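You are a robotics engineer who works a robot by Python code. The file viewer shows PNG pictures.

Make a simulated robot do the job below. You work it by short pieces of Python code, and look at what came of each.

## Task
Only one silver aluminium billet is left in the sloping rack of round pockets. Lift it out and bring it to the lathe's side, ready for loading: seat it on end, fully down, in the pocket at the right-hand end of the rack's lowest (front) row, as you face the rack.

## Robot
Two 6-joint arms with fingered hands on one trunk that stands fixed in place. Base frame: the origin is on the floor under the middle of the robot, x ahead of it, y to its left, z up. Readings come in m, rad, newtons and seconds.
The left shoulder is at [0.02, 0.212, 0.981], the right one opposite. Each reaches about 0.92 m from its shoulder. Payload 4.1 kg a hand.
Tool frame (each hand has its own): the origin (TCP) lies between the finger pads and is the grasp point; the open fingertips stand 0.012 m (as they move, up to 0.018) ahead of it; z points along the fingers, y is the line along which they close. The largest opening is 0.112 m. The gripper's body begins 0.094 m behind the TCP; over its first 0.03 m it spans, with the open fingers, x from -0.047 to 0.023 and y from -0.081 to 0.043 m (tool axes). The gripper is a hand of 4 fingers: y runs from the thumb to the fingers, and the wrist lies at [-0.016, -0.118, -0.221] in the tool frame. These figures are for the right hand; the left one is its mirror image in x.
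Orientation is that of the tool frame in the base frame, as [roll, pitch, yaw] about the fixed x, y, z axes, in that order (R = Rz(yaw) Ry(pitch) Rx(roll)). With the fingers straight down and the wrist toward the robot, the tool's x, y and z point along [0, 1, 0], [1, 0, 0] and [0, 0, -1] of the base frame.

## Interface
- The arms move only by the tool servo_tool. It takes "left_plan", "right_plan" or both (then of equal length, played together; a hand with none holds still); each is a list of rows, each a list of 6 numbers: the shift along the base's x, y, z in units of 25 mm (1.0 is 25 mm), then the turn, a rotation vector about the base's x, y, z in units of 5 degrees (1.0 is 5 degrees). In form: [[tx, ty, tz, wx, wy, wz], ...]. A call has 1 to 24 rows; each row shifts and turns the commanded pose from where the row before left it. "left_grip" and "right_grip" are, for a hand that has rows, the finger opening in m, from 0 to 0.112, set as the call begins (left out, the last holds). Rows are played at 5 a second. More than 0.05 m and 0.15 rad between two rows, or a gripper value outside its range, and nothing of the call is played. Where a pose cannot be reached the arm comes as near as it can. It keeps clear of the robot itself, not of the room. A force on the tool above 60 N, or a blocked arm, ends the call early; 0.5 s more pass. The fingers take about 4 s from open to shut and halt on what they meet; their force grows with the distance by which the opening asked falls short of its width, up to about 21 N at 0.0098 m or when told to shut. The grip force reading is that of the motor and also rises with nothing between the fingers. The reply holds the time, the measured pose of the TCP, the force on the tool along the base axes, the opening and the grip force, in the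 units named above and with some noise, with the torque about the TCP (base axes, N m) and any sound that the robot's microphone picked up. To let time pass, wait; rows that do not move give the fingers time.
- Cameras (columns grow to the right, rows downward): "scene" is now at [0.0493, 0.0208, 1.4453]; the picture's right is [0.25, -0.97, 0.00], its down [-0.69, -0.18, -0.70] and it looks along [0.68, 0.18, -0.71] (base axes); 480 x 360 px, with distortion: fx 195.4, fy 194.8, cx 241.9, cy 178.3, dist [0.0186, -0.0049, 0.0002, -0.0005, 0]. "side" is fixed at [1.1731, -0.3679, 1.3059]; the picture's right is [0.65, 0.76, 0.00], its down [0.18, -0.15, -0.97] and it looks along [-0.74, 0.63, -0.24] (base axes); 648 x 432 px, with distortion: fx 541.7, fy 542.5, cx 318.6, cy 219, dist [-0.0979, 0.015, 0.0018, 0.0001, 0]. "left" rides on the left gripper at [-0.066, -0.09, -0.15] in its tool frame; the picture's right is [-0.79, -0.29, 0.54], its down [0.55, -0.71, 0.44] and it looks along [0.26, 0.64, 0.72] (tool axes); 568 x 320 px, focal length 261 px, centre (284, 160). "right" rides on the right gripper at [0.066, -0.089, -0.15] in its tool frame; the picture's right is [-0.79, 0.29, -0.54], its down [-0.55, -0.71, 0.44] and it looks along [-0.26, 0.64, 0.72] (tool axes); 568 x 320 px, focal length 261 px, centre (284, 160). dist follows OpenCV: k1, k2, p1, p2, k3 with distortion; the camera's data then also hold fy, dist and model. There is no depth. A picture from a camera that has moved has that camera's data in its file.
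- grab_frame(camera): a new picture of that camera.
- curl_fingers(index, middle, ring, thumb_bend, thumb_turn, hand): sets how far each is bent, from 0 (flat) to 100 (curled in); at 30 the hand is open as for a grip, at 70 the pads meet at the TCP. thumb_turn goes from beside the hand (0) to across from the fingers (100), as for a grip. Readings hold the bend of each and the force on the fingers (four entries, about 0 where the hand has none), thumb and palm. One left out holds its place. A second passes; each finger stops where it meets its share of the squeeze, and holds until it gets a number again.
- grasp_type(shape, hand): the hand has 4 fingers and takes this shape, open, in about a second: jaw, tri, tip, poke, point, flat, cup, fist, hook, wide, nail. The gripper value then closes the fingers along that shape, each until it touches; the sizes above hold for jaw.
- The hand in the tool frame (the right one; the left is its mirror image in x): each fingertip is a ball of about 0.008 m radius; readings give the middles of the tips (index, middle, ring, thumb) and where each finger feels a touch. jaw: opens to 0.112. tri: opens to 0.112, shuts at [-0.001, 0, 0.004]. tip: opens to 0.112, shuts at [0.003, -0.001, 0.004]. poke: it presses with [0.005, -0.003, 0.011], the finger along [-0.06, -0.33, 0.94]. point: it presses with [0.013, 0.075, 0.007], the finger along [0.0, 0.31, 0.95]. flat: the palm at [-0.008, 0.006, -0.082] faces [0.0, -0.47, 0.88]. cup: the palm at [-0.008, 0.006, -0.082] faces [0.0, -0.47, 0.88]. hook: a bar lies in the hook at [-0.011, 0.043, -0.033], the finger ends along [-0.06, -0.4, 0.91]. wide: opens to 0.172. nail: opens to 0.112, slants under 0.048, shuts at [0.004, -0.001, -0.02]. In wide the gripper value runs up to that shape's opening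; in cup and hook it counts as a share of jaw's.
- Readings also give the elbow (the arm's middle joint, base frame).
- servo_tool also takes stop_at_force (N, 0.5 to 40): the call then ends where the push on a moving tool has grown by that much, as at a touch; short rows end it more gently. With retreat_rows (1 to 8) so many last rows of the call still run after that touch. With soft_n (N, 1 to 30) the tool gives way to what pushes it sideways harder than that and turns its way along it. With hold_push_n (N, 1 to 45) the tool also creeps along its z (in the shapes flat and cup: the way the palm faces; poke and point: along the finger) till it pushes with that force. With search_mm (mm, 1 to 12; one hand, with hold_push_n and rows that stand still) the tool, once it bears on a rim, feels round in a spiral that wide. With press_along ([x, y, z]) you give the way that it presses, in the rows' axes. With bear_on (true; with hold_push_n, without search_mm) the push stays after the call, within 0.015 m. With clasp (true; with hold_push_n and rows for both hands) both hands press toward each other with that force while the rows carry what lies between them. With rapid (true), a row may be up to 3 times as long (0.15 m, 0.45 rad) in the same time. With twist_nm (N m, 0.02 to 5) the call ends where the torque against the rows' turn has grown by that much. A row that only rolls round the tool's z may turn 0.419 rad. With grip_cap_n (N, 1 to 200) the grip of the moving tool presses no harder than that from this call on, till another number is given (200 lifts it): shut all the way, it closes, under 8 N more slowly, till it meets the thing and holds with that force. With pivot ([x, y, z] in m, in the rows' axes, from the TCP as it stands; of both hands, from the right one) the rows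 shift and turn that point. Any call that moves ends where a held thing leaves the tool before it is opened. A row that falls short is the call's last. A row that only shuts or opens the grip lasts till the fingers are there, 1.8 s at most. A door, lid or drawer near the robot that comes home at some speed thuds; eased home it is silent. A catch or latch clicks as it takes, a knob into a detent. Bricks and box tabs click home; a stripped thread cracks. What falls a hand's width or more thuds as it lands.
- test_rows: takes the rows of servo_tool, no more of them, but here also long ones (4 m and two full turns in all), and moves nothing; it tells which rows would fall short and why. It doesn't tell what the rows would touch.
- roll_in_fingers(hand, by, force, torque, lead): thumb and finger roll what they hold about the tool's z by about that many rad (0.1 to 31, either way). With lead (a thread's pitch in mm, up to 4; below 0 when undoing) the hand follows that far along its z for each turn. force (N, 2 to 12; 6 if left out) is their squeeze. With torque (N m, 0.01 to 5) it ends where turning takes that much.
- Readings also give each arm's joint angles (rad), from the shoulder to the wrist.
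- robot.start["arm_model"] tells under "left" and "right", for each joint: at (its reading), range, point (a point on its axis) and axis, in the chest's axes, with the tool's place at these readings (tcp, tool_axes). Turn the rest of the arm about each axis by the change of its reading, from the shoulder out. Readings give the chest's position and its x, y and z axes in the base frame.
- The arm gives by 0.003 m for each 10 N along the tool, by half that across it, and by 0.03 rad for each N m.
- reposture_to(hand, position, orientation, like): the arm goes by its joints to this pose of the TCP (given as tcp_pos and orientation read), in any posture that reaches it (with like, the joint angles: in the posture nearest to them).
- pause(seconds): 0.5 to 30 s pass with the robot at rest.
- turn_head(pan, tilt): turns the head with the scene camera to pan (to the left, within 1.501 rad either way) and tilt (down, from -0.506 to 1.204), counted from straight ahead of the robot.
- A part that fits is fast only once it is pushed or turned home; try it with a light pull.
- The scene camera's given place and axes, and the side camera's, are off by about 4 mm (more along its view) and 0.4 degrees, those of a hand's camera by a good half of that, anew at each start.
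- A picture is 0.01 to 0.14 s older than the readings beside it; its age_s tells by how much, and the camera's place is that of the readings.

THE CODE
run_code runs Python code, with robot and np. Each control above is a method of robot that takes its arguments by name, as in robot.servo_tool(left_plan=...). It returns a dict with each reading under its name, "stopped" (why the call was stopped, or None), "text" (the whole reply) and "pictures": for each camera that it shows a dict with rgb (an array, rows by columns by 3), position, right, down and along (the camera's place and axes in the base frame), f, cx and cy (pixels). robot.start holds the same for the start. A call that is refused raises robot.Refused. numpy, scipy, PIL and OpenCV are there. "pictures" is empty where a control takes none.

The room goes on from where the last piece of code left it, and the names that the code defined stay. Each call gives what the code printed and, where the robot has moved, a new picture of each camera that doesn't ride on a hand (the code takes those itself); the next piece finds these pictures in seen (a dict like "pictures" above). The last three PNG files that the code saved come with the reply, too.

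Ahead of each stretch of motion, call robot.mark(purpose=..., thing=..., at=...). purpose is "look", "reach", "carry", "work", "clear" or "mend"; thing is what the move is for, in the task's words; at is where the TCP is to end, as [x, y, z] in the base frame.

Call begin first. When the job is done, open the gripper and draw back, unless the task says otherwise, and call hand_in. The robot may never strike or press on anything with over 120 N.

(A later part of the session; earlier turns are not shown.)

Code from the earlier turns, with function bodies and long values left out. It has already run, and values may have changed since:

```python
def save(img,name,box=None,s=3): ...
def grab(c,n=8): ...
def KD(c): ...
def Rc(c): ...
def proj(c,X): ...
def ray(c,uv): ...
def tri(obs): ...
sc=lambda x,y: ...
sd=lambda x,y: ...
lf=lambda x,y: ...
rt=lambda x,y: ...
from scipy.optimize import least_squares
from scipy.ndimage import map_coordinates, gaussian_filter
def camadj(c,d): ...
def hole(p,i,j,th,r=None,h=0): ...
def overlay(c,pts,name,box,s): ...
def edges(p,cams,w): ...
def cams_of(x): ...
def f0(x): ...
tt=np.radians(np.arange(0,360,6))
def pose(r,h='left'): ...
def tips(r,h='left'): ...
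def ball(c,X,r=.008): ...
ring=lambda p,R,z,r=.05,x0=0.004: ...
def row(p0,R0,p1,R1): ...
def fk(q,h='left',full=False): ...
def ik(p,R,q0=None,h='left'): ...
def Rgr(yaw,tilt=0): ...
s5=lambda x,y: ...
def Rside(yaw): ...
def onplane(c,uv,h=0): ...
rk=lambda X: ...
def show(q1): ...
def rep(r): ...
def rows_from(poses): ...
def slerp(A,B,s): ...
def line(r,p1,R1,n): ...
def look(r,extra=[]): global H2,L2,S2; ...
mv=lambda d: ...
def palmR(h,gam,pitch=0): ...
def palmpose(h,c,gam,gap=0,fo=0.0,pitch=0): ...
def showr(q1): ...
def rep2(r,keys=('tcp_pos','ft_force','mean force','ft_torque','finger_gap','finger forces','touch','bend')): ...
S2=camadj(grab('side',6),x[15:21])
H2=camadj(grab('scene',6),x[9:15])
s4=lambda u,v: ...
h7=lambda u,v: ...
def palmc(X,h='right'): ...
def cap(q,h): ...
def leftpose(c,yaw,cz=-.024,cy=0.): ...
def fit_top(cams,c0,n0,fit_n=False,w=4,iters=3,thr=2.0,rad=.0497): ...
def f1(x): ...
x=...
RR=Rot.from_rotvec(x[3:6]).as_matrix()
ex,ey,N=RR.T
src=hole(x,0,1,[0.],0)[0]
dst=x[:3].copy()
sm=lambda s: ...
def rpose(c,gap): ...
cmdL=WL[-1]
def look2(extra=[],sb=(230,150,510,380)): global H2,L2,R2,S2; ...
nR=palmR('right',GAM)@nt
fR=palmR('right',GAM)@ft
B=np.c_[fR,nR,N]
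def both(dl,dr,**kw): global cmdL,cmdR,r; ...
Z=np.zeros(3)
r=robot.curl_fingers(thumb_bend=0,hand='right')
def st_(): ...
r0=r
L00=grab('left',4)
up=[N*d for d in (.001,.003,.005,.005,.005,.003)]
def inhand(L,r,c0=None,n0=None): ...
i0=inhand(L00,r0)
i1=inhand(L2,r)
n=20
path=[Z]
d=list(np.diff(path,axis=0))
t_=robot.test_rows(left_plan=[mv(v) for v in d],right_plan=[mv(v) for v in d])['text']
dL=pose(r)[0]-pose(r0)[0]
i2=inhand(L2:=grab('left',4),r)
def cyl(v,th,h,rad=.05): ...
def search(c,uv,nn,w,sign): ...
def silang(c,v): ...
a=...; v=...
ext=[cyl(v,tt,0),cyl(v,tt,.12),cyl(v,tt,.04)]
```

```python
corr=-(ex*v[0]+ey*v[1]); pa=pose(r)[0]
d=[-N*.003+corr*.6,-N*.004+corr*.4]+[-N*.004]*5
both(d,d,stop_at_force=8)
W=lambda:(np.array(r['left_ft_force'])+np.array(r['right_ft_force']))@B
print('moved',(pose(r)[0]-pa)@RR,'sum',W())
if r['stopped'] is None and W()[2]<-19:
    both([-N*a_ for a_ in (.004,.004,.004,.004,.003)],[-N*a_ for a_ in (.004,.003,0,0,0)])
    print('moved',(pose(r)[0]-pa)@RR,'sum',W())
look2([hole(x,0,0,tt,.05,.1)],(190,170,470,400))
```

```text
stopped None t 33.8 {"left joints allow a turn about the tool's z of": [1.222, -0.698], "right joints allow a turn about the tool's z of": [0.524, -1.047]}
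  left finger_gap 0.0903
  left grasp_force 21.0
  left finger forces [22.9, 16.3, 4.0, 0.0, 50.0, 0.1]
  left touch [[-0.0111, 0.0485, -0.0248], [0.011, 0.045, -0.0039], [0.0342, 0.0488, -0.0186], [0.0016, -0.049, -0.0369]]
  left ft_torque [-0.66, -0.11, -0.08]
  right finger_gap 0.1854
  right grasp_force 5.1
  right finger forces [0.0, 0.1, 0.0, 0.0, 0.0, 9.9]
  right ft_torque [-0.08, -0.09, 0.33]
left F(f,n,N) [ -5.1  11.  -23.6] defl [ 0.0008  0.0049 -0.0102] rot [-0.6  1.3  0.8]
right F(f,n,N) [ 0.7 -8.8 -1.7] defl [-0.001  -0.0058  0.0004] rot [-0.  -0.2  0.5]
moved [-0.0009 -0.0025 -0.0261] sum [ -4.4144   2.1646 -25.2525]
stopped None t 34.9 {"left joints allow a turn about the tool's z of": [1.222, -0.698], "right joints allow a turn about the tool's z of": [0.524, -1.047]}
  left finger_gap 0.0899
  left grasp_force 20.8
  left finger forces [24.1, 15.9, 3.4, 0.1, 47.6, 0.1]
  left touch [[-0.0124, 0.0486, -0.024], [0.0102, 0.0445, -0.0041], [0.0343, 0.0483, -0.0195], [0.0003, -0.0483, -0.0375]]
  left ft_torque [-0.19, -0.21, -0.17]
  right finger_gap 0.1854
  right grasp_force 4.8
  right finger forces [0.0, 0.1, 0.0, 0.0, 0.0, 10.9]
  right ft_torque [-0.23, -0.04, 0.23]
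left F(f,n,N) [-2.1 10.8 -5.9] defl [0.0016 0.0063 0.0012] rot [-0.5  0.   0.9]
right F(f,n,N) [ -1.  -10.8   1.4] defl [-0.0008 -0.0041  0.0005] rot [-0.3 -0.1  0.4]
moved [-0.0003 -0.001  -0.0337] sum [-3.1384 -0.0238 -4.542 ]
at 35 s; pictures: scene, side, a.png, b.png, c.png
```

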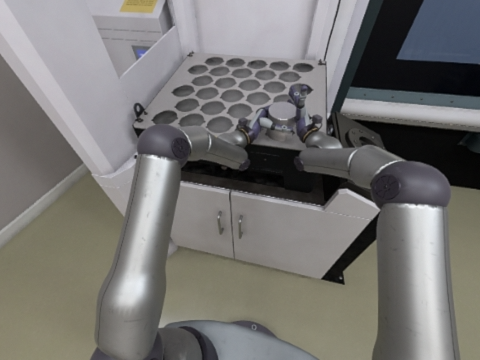

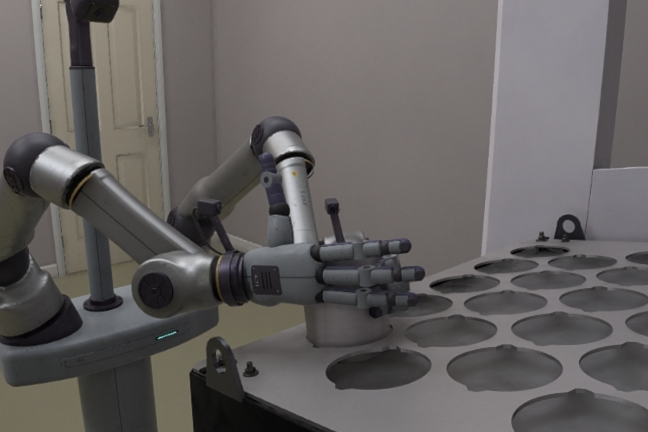

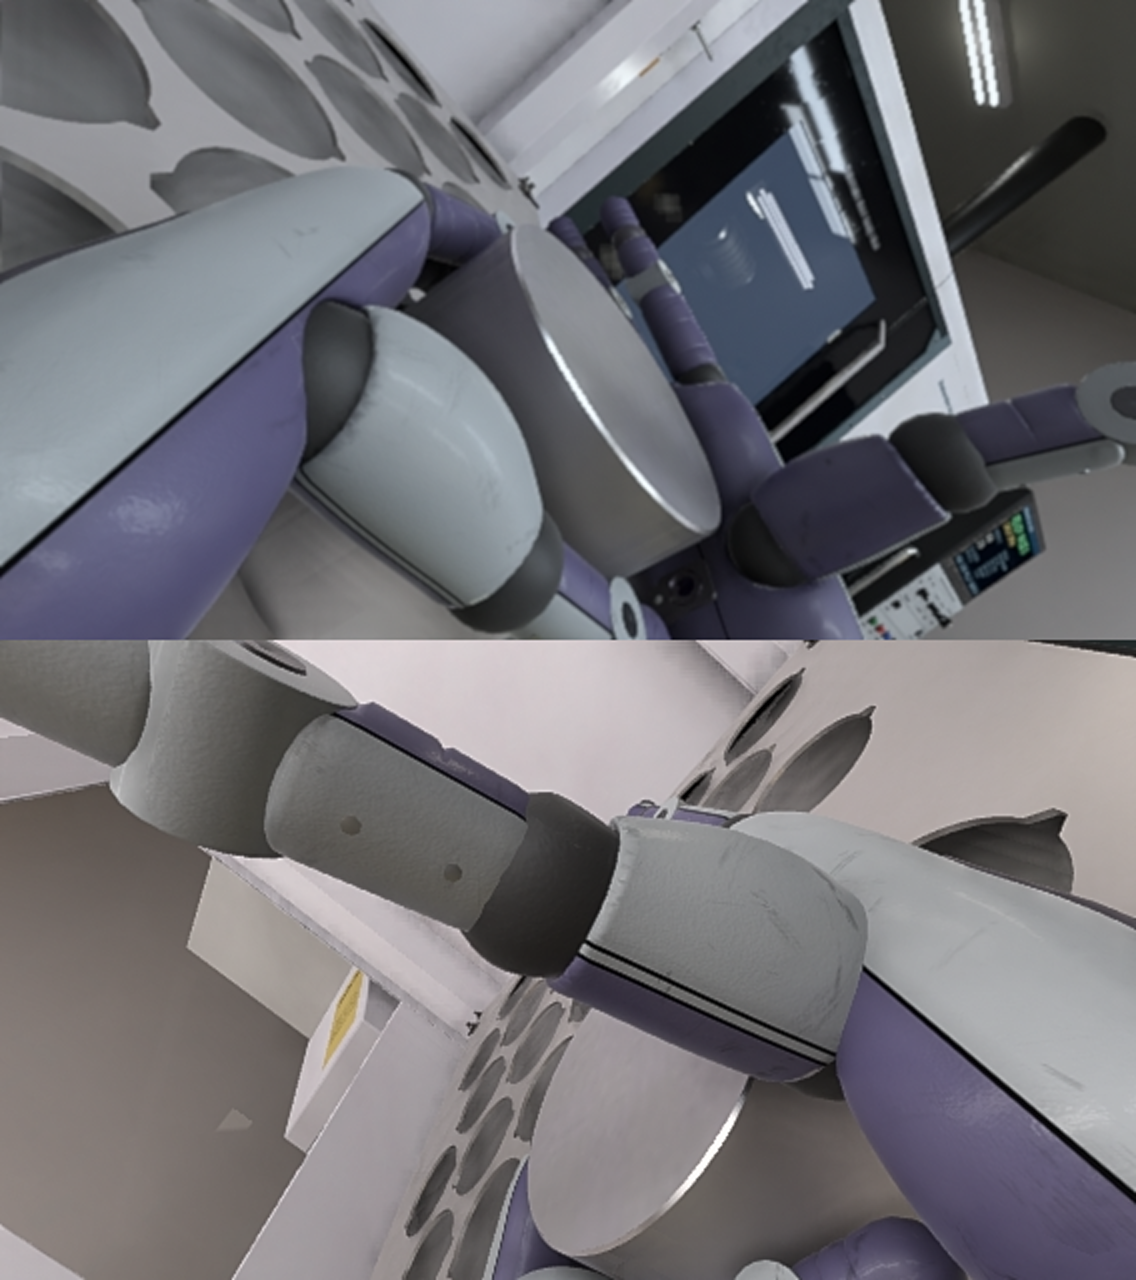

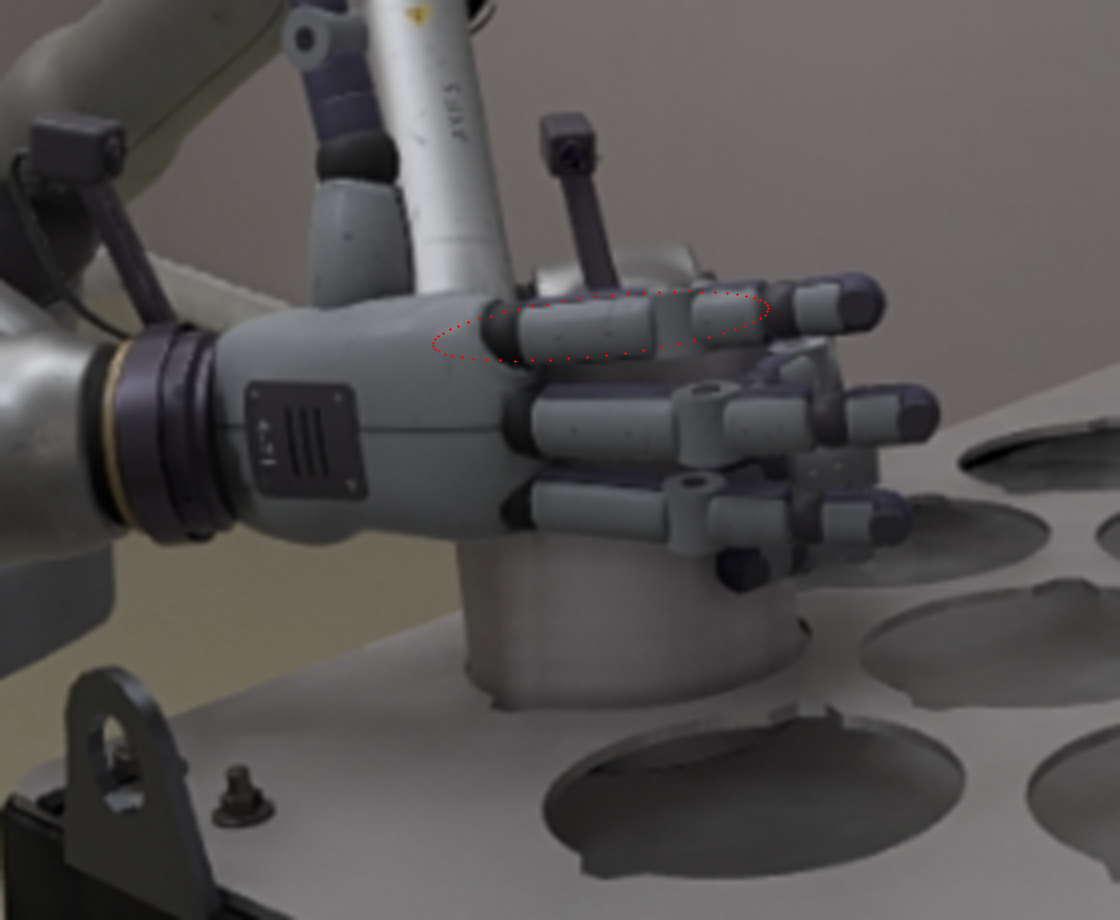

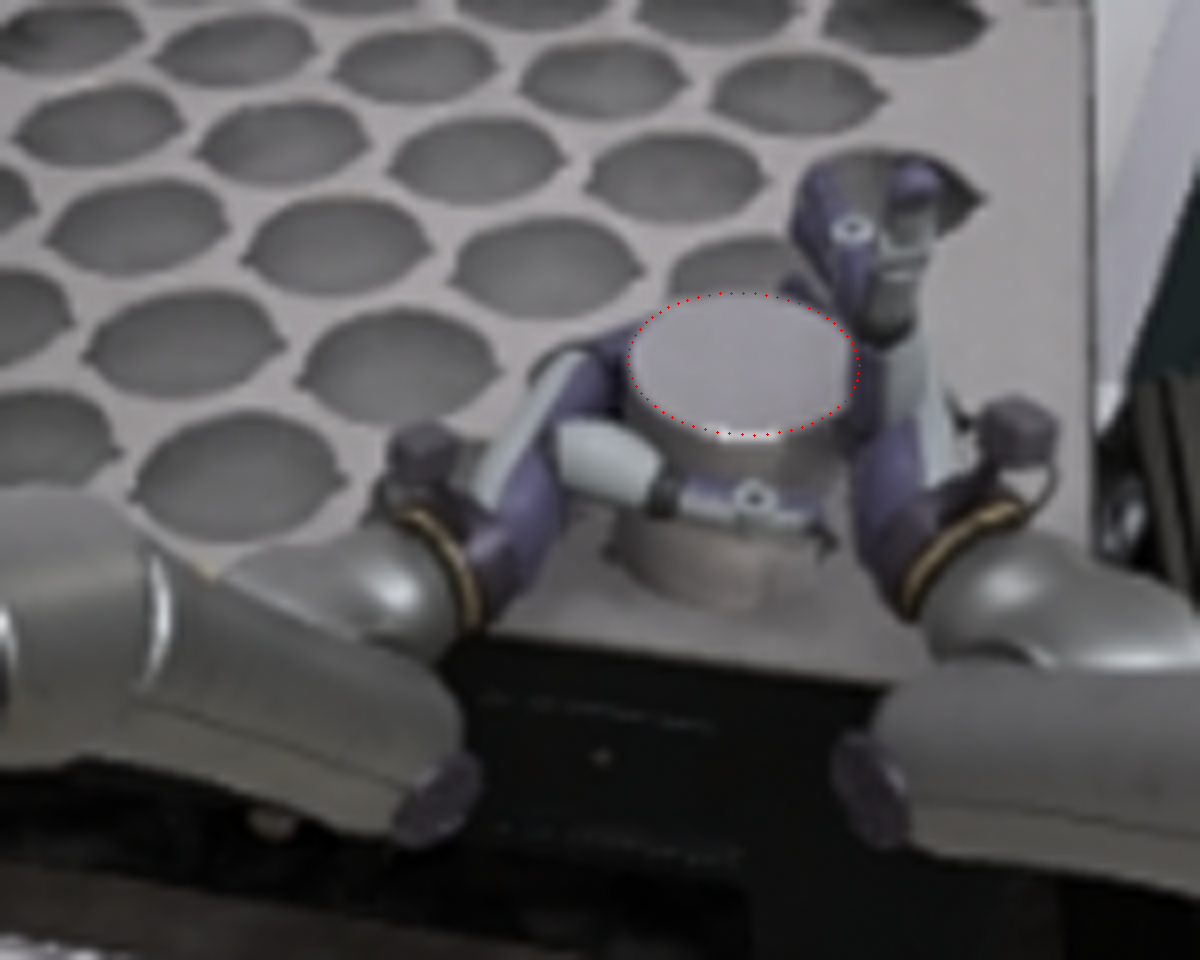

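```python
outR=-nR*.07+N*.06-ex*.12; outL=nR*.11+N*.07-ex*.09
robot.mark(purpose='clear',thing='silver aluminium billet',at=(cmdL[0]+outL).tolist())
both([nR*.0025-N*.001]*2+[Z]*5,[-nR*.0025]*2+[-nR*.003]*5,left_grip=.15)
if r['stopped'] is None and r['left_finger_gap']>.125 and max(r['left_finger forces'])<1:
    n=12; pl_=[nR*.105*sm(k/10)+N*.07*sm((k-1)/11)-ex*.09*sm((k-5)/7) for k in range(n+1)]
    pr_=[-nR*.05*sm(k/9)+N*.06*sm(k/8)-ex*.12*sm((k-1)/11) for k in range(n+1)]
    dl=list(np.diff(pl_,axis=0));dr=list(np.diff(pr_,axis=0))
    t_=robot.test_rows(left_plan=[mv(a) for a in dl],right_plan=[mv(a) for a in dr])['text']; print(t_[:100]); assert 'every row' in t_
    both(dl,dr)
look2([hole(x,0,0,tt,.05,.1),hole(x,1,0,tt),hole(x,0,2,tt)],(190,170,470,400))
a=fit_top([S2,H2],dst+N*.1,N,True,2); print('top over pocket',(a[0]-dst)@RR,'axis',a[1]@RR,a[3])
```

```text
stopped None t 36.8 {"left joints allow a turn about the tool's z of": [1.222, -0.698], "right joints allow a turn about the tool's z of": [0.524, -1.047]}
  left finger_gap 0.1571
  left grasp_force 0.2
  left finger forces [0.0, 0.1, 0.0, 0.0, 12.7, 0.0]
  left touch [None, None, None, [0.0071, -0.0374, -0.0537]]
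  left ft_torque [0.1, 0.23, 0.44]
  right finger_gap 0.1854
  right grasp_force 0.2
  right finger forces [0.0, 0.0, 0.0, 0.0, 0.0, 0.0]
  right ft_torque [0.03, 0.0, -0.01]
left F(f,n,N) [-10.6   5.4   4.3] defl [-0.0015  0.0006  0.0012] rot [0.2 0.2 1. ]
right F(f,n,N) [-0.3  0.2 -0. ] defl [-0.0003 -0.0002 -0.0004] rot [-0.2 -0.2  0.2]
top over pocket [-0.0022 -0.0008  0.1007] axis [-0.0192 -0.0189  0.9996] 0.20930901039880567
at 38 s; pictures: scene, side, a.png, b.png, c.png
```

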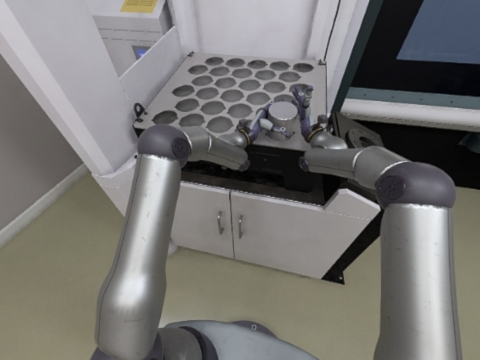

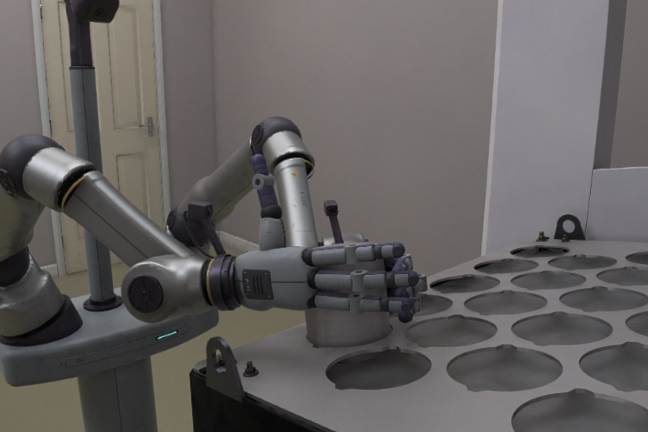

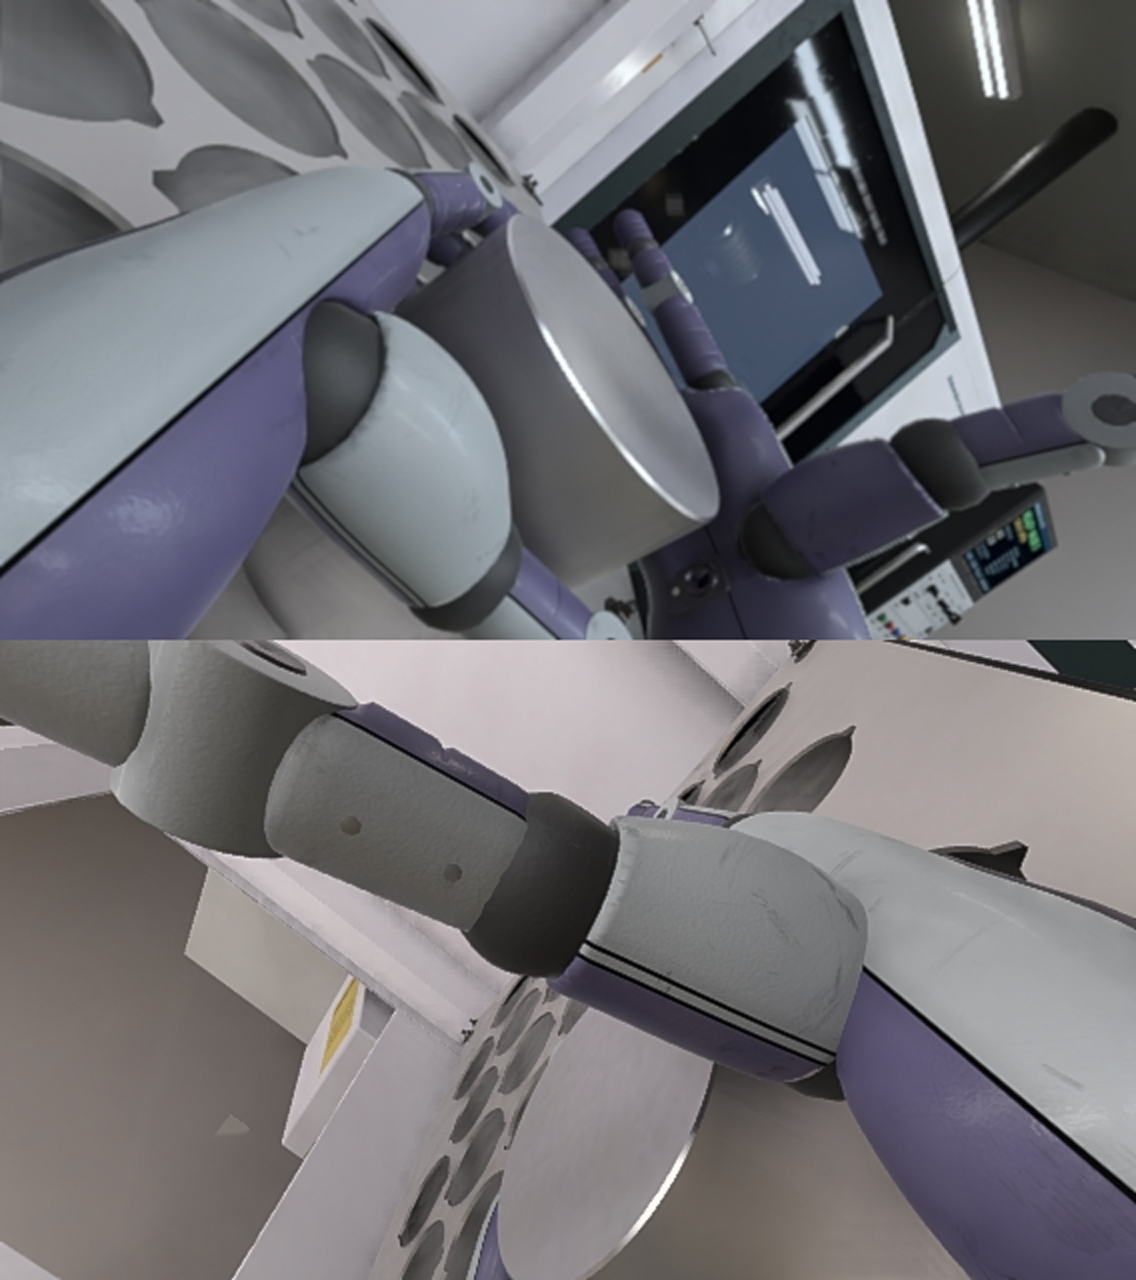

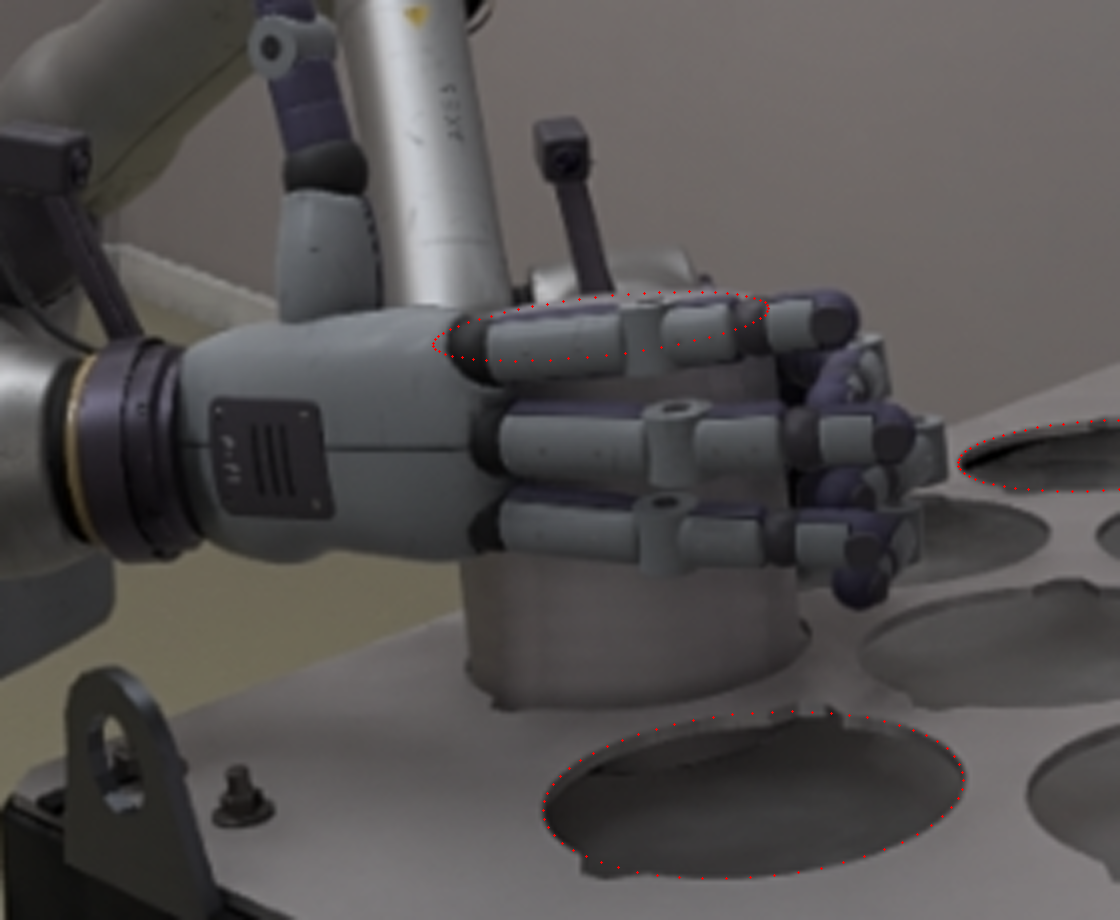

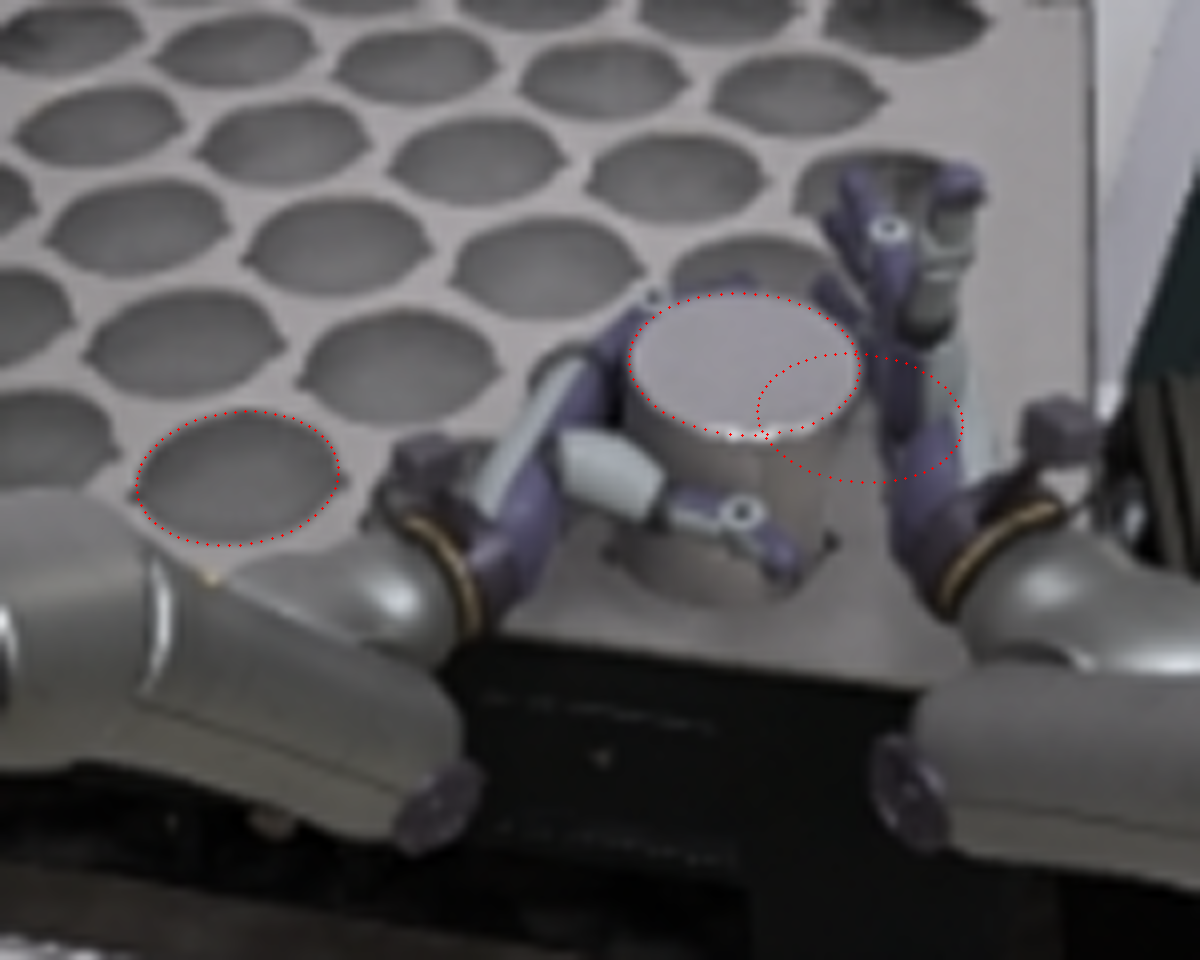

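```python
n=12; pl_=[nR*.105*sm(k/9)-fR*.005*sm(k/2)+N*.07*sm((k-2)/10)-ex*.085*sm((k-6)/6) for k in range(n+1)]
pr_=[-nR*.05*sm(k/9)+N*.06*sm(k/8)-ex*.12*sm((k-1)/11) for k in range(n+1)]
dl=list(np.diff(pl_,axis=0));dr=list(np.diff(pr_,axis=0))
t_=robot.test_rows(left_plan=[mv(a) for a in dl],right_plan=[mv(a) for a in dr])['text']; print(t_[:100]); assert 'every row' in t_
robot.mark(purpose='clear',thing='silver aluminium billet',at=(cmdL[0]+pl_[-1]).tolist())
both(dl,dr)
look2([hole(x,0,0,tt,.05,.1),hole(x,1,0,tt),hole(x,0,2,tt)],(190,170,470,400))
a=fit_top([S2,H2],dst+N*.1,N,True,2); print('top over pocket',(a[0]-dst)@RR,'axis',a[1]@RR,a[3])
```

```text
every row is in reach
left fingertips at the last pose, as now bent (base frame): [[0.679, 0.156, 1.
stopped None t 43.0 {"left joints allow a turn about the tool's z of": [2.269, -0.873], "right joints allow a turn about the tool's z of": [0.698, -2.269]}
  left finger_gap 0.1509
  left grasp_force 0.0
  left finger forces [0.0, 0.0, 0.0, 0.0, 0.0, 0.1]
  left ft_torque [0.01, -0.01, 0.0]
  right finger_gap 0.1854
  right grasp_force 0.1
  right finger forces [0.0, 0.0, 0.0, 0.0, 0.0, 0.1]
  right ft_torque [0.03, -0.01, 0.01]
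left F(f,n,N) [-0.1  0.4  0.4] defl [-0.0001  0.0008  0.0012] rot [-0.1 -0.1  0.6]
right F(f,n,N) [0.7 0.  0.7] defl [ 0.0004 -0.0011  0.0011] rot [-0.2 -0.2  0.2]
top over pocket [-0.0006 -0.0005  0.1004] axis [ 0.0012 -0.0086  1.    ] 0.20357442274108728
at 43 s; pictures: scene, side, a.png, b.png, c.png
```

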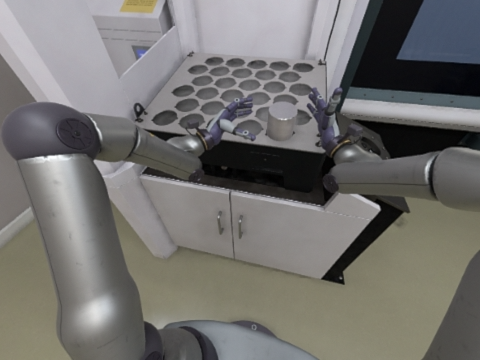

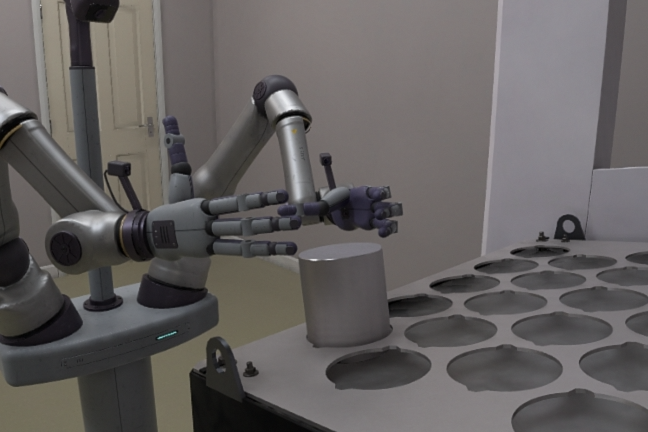

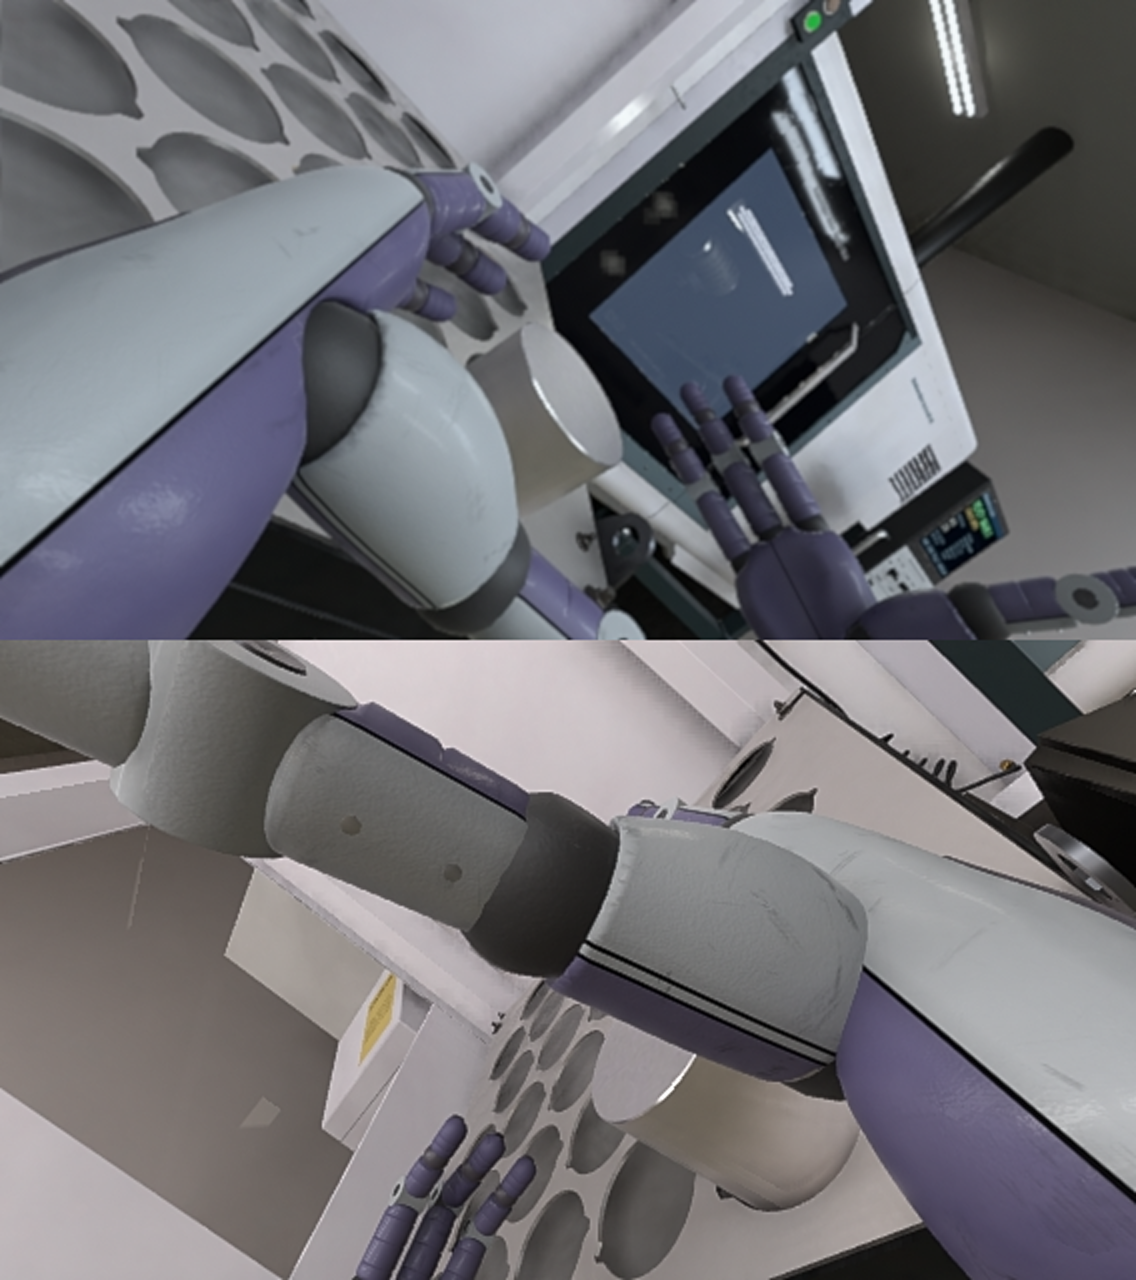

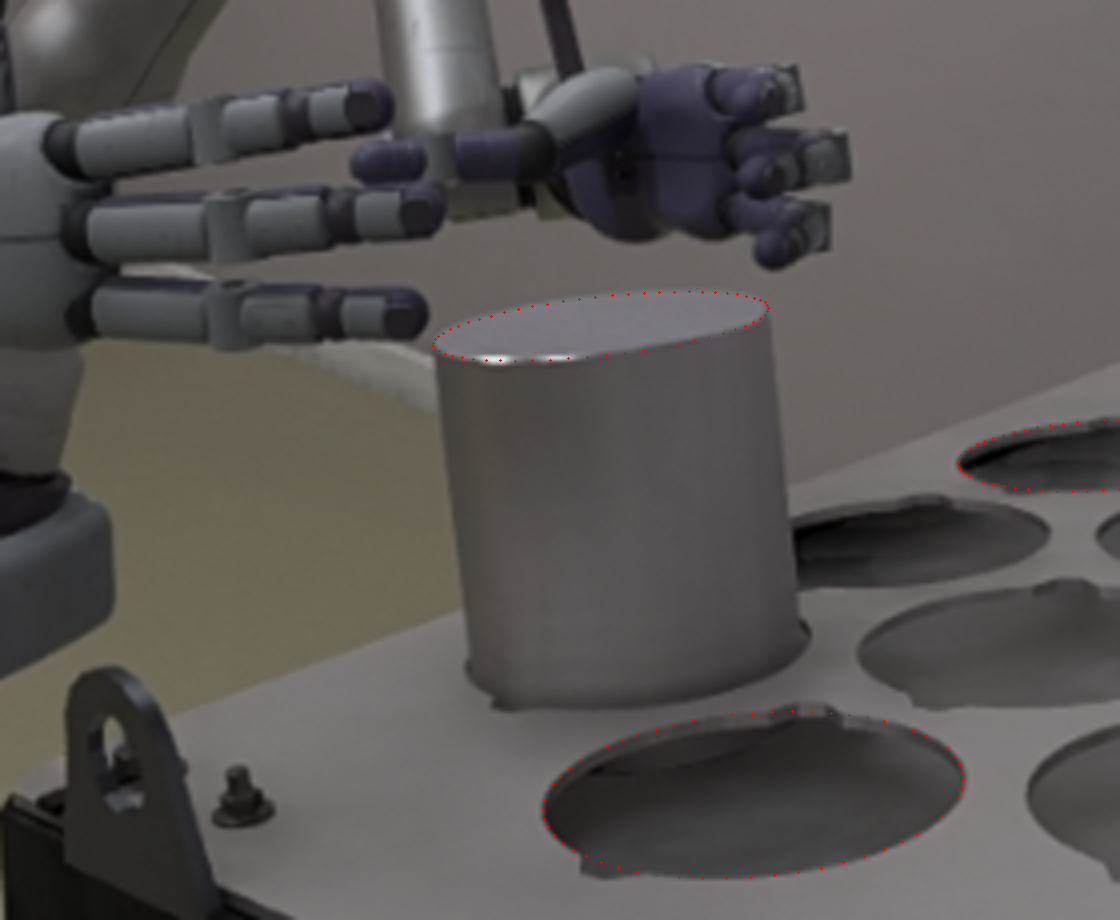

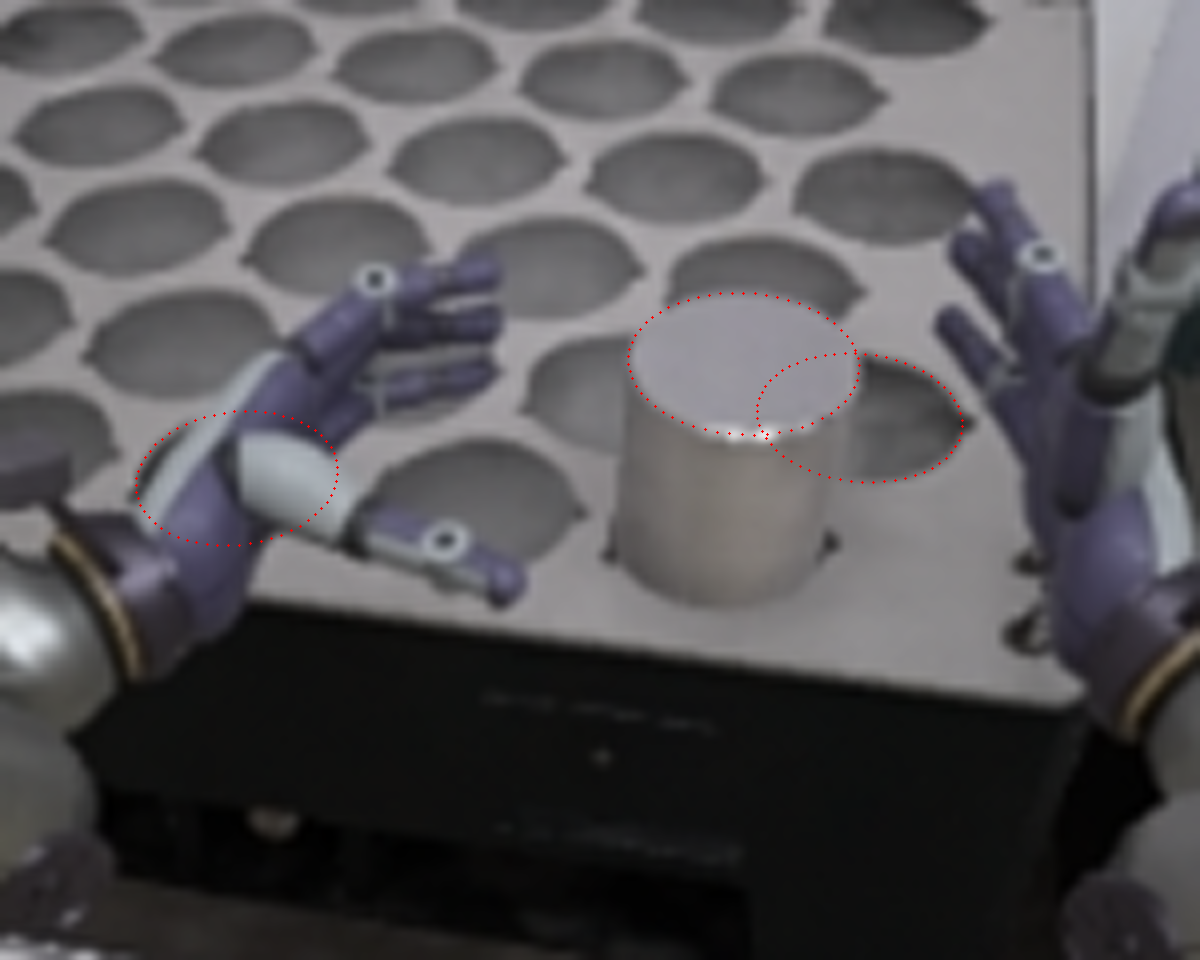

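Request:
hand_in()

```text
Handed in.
```

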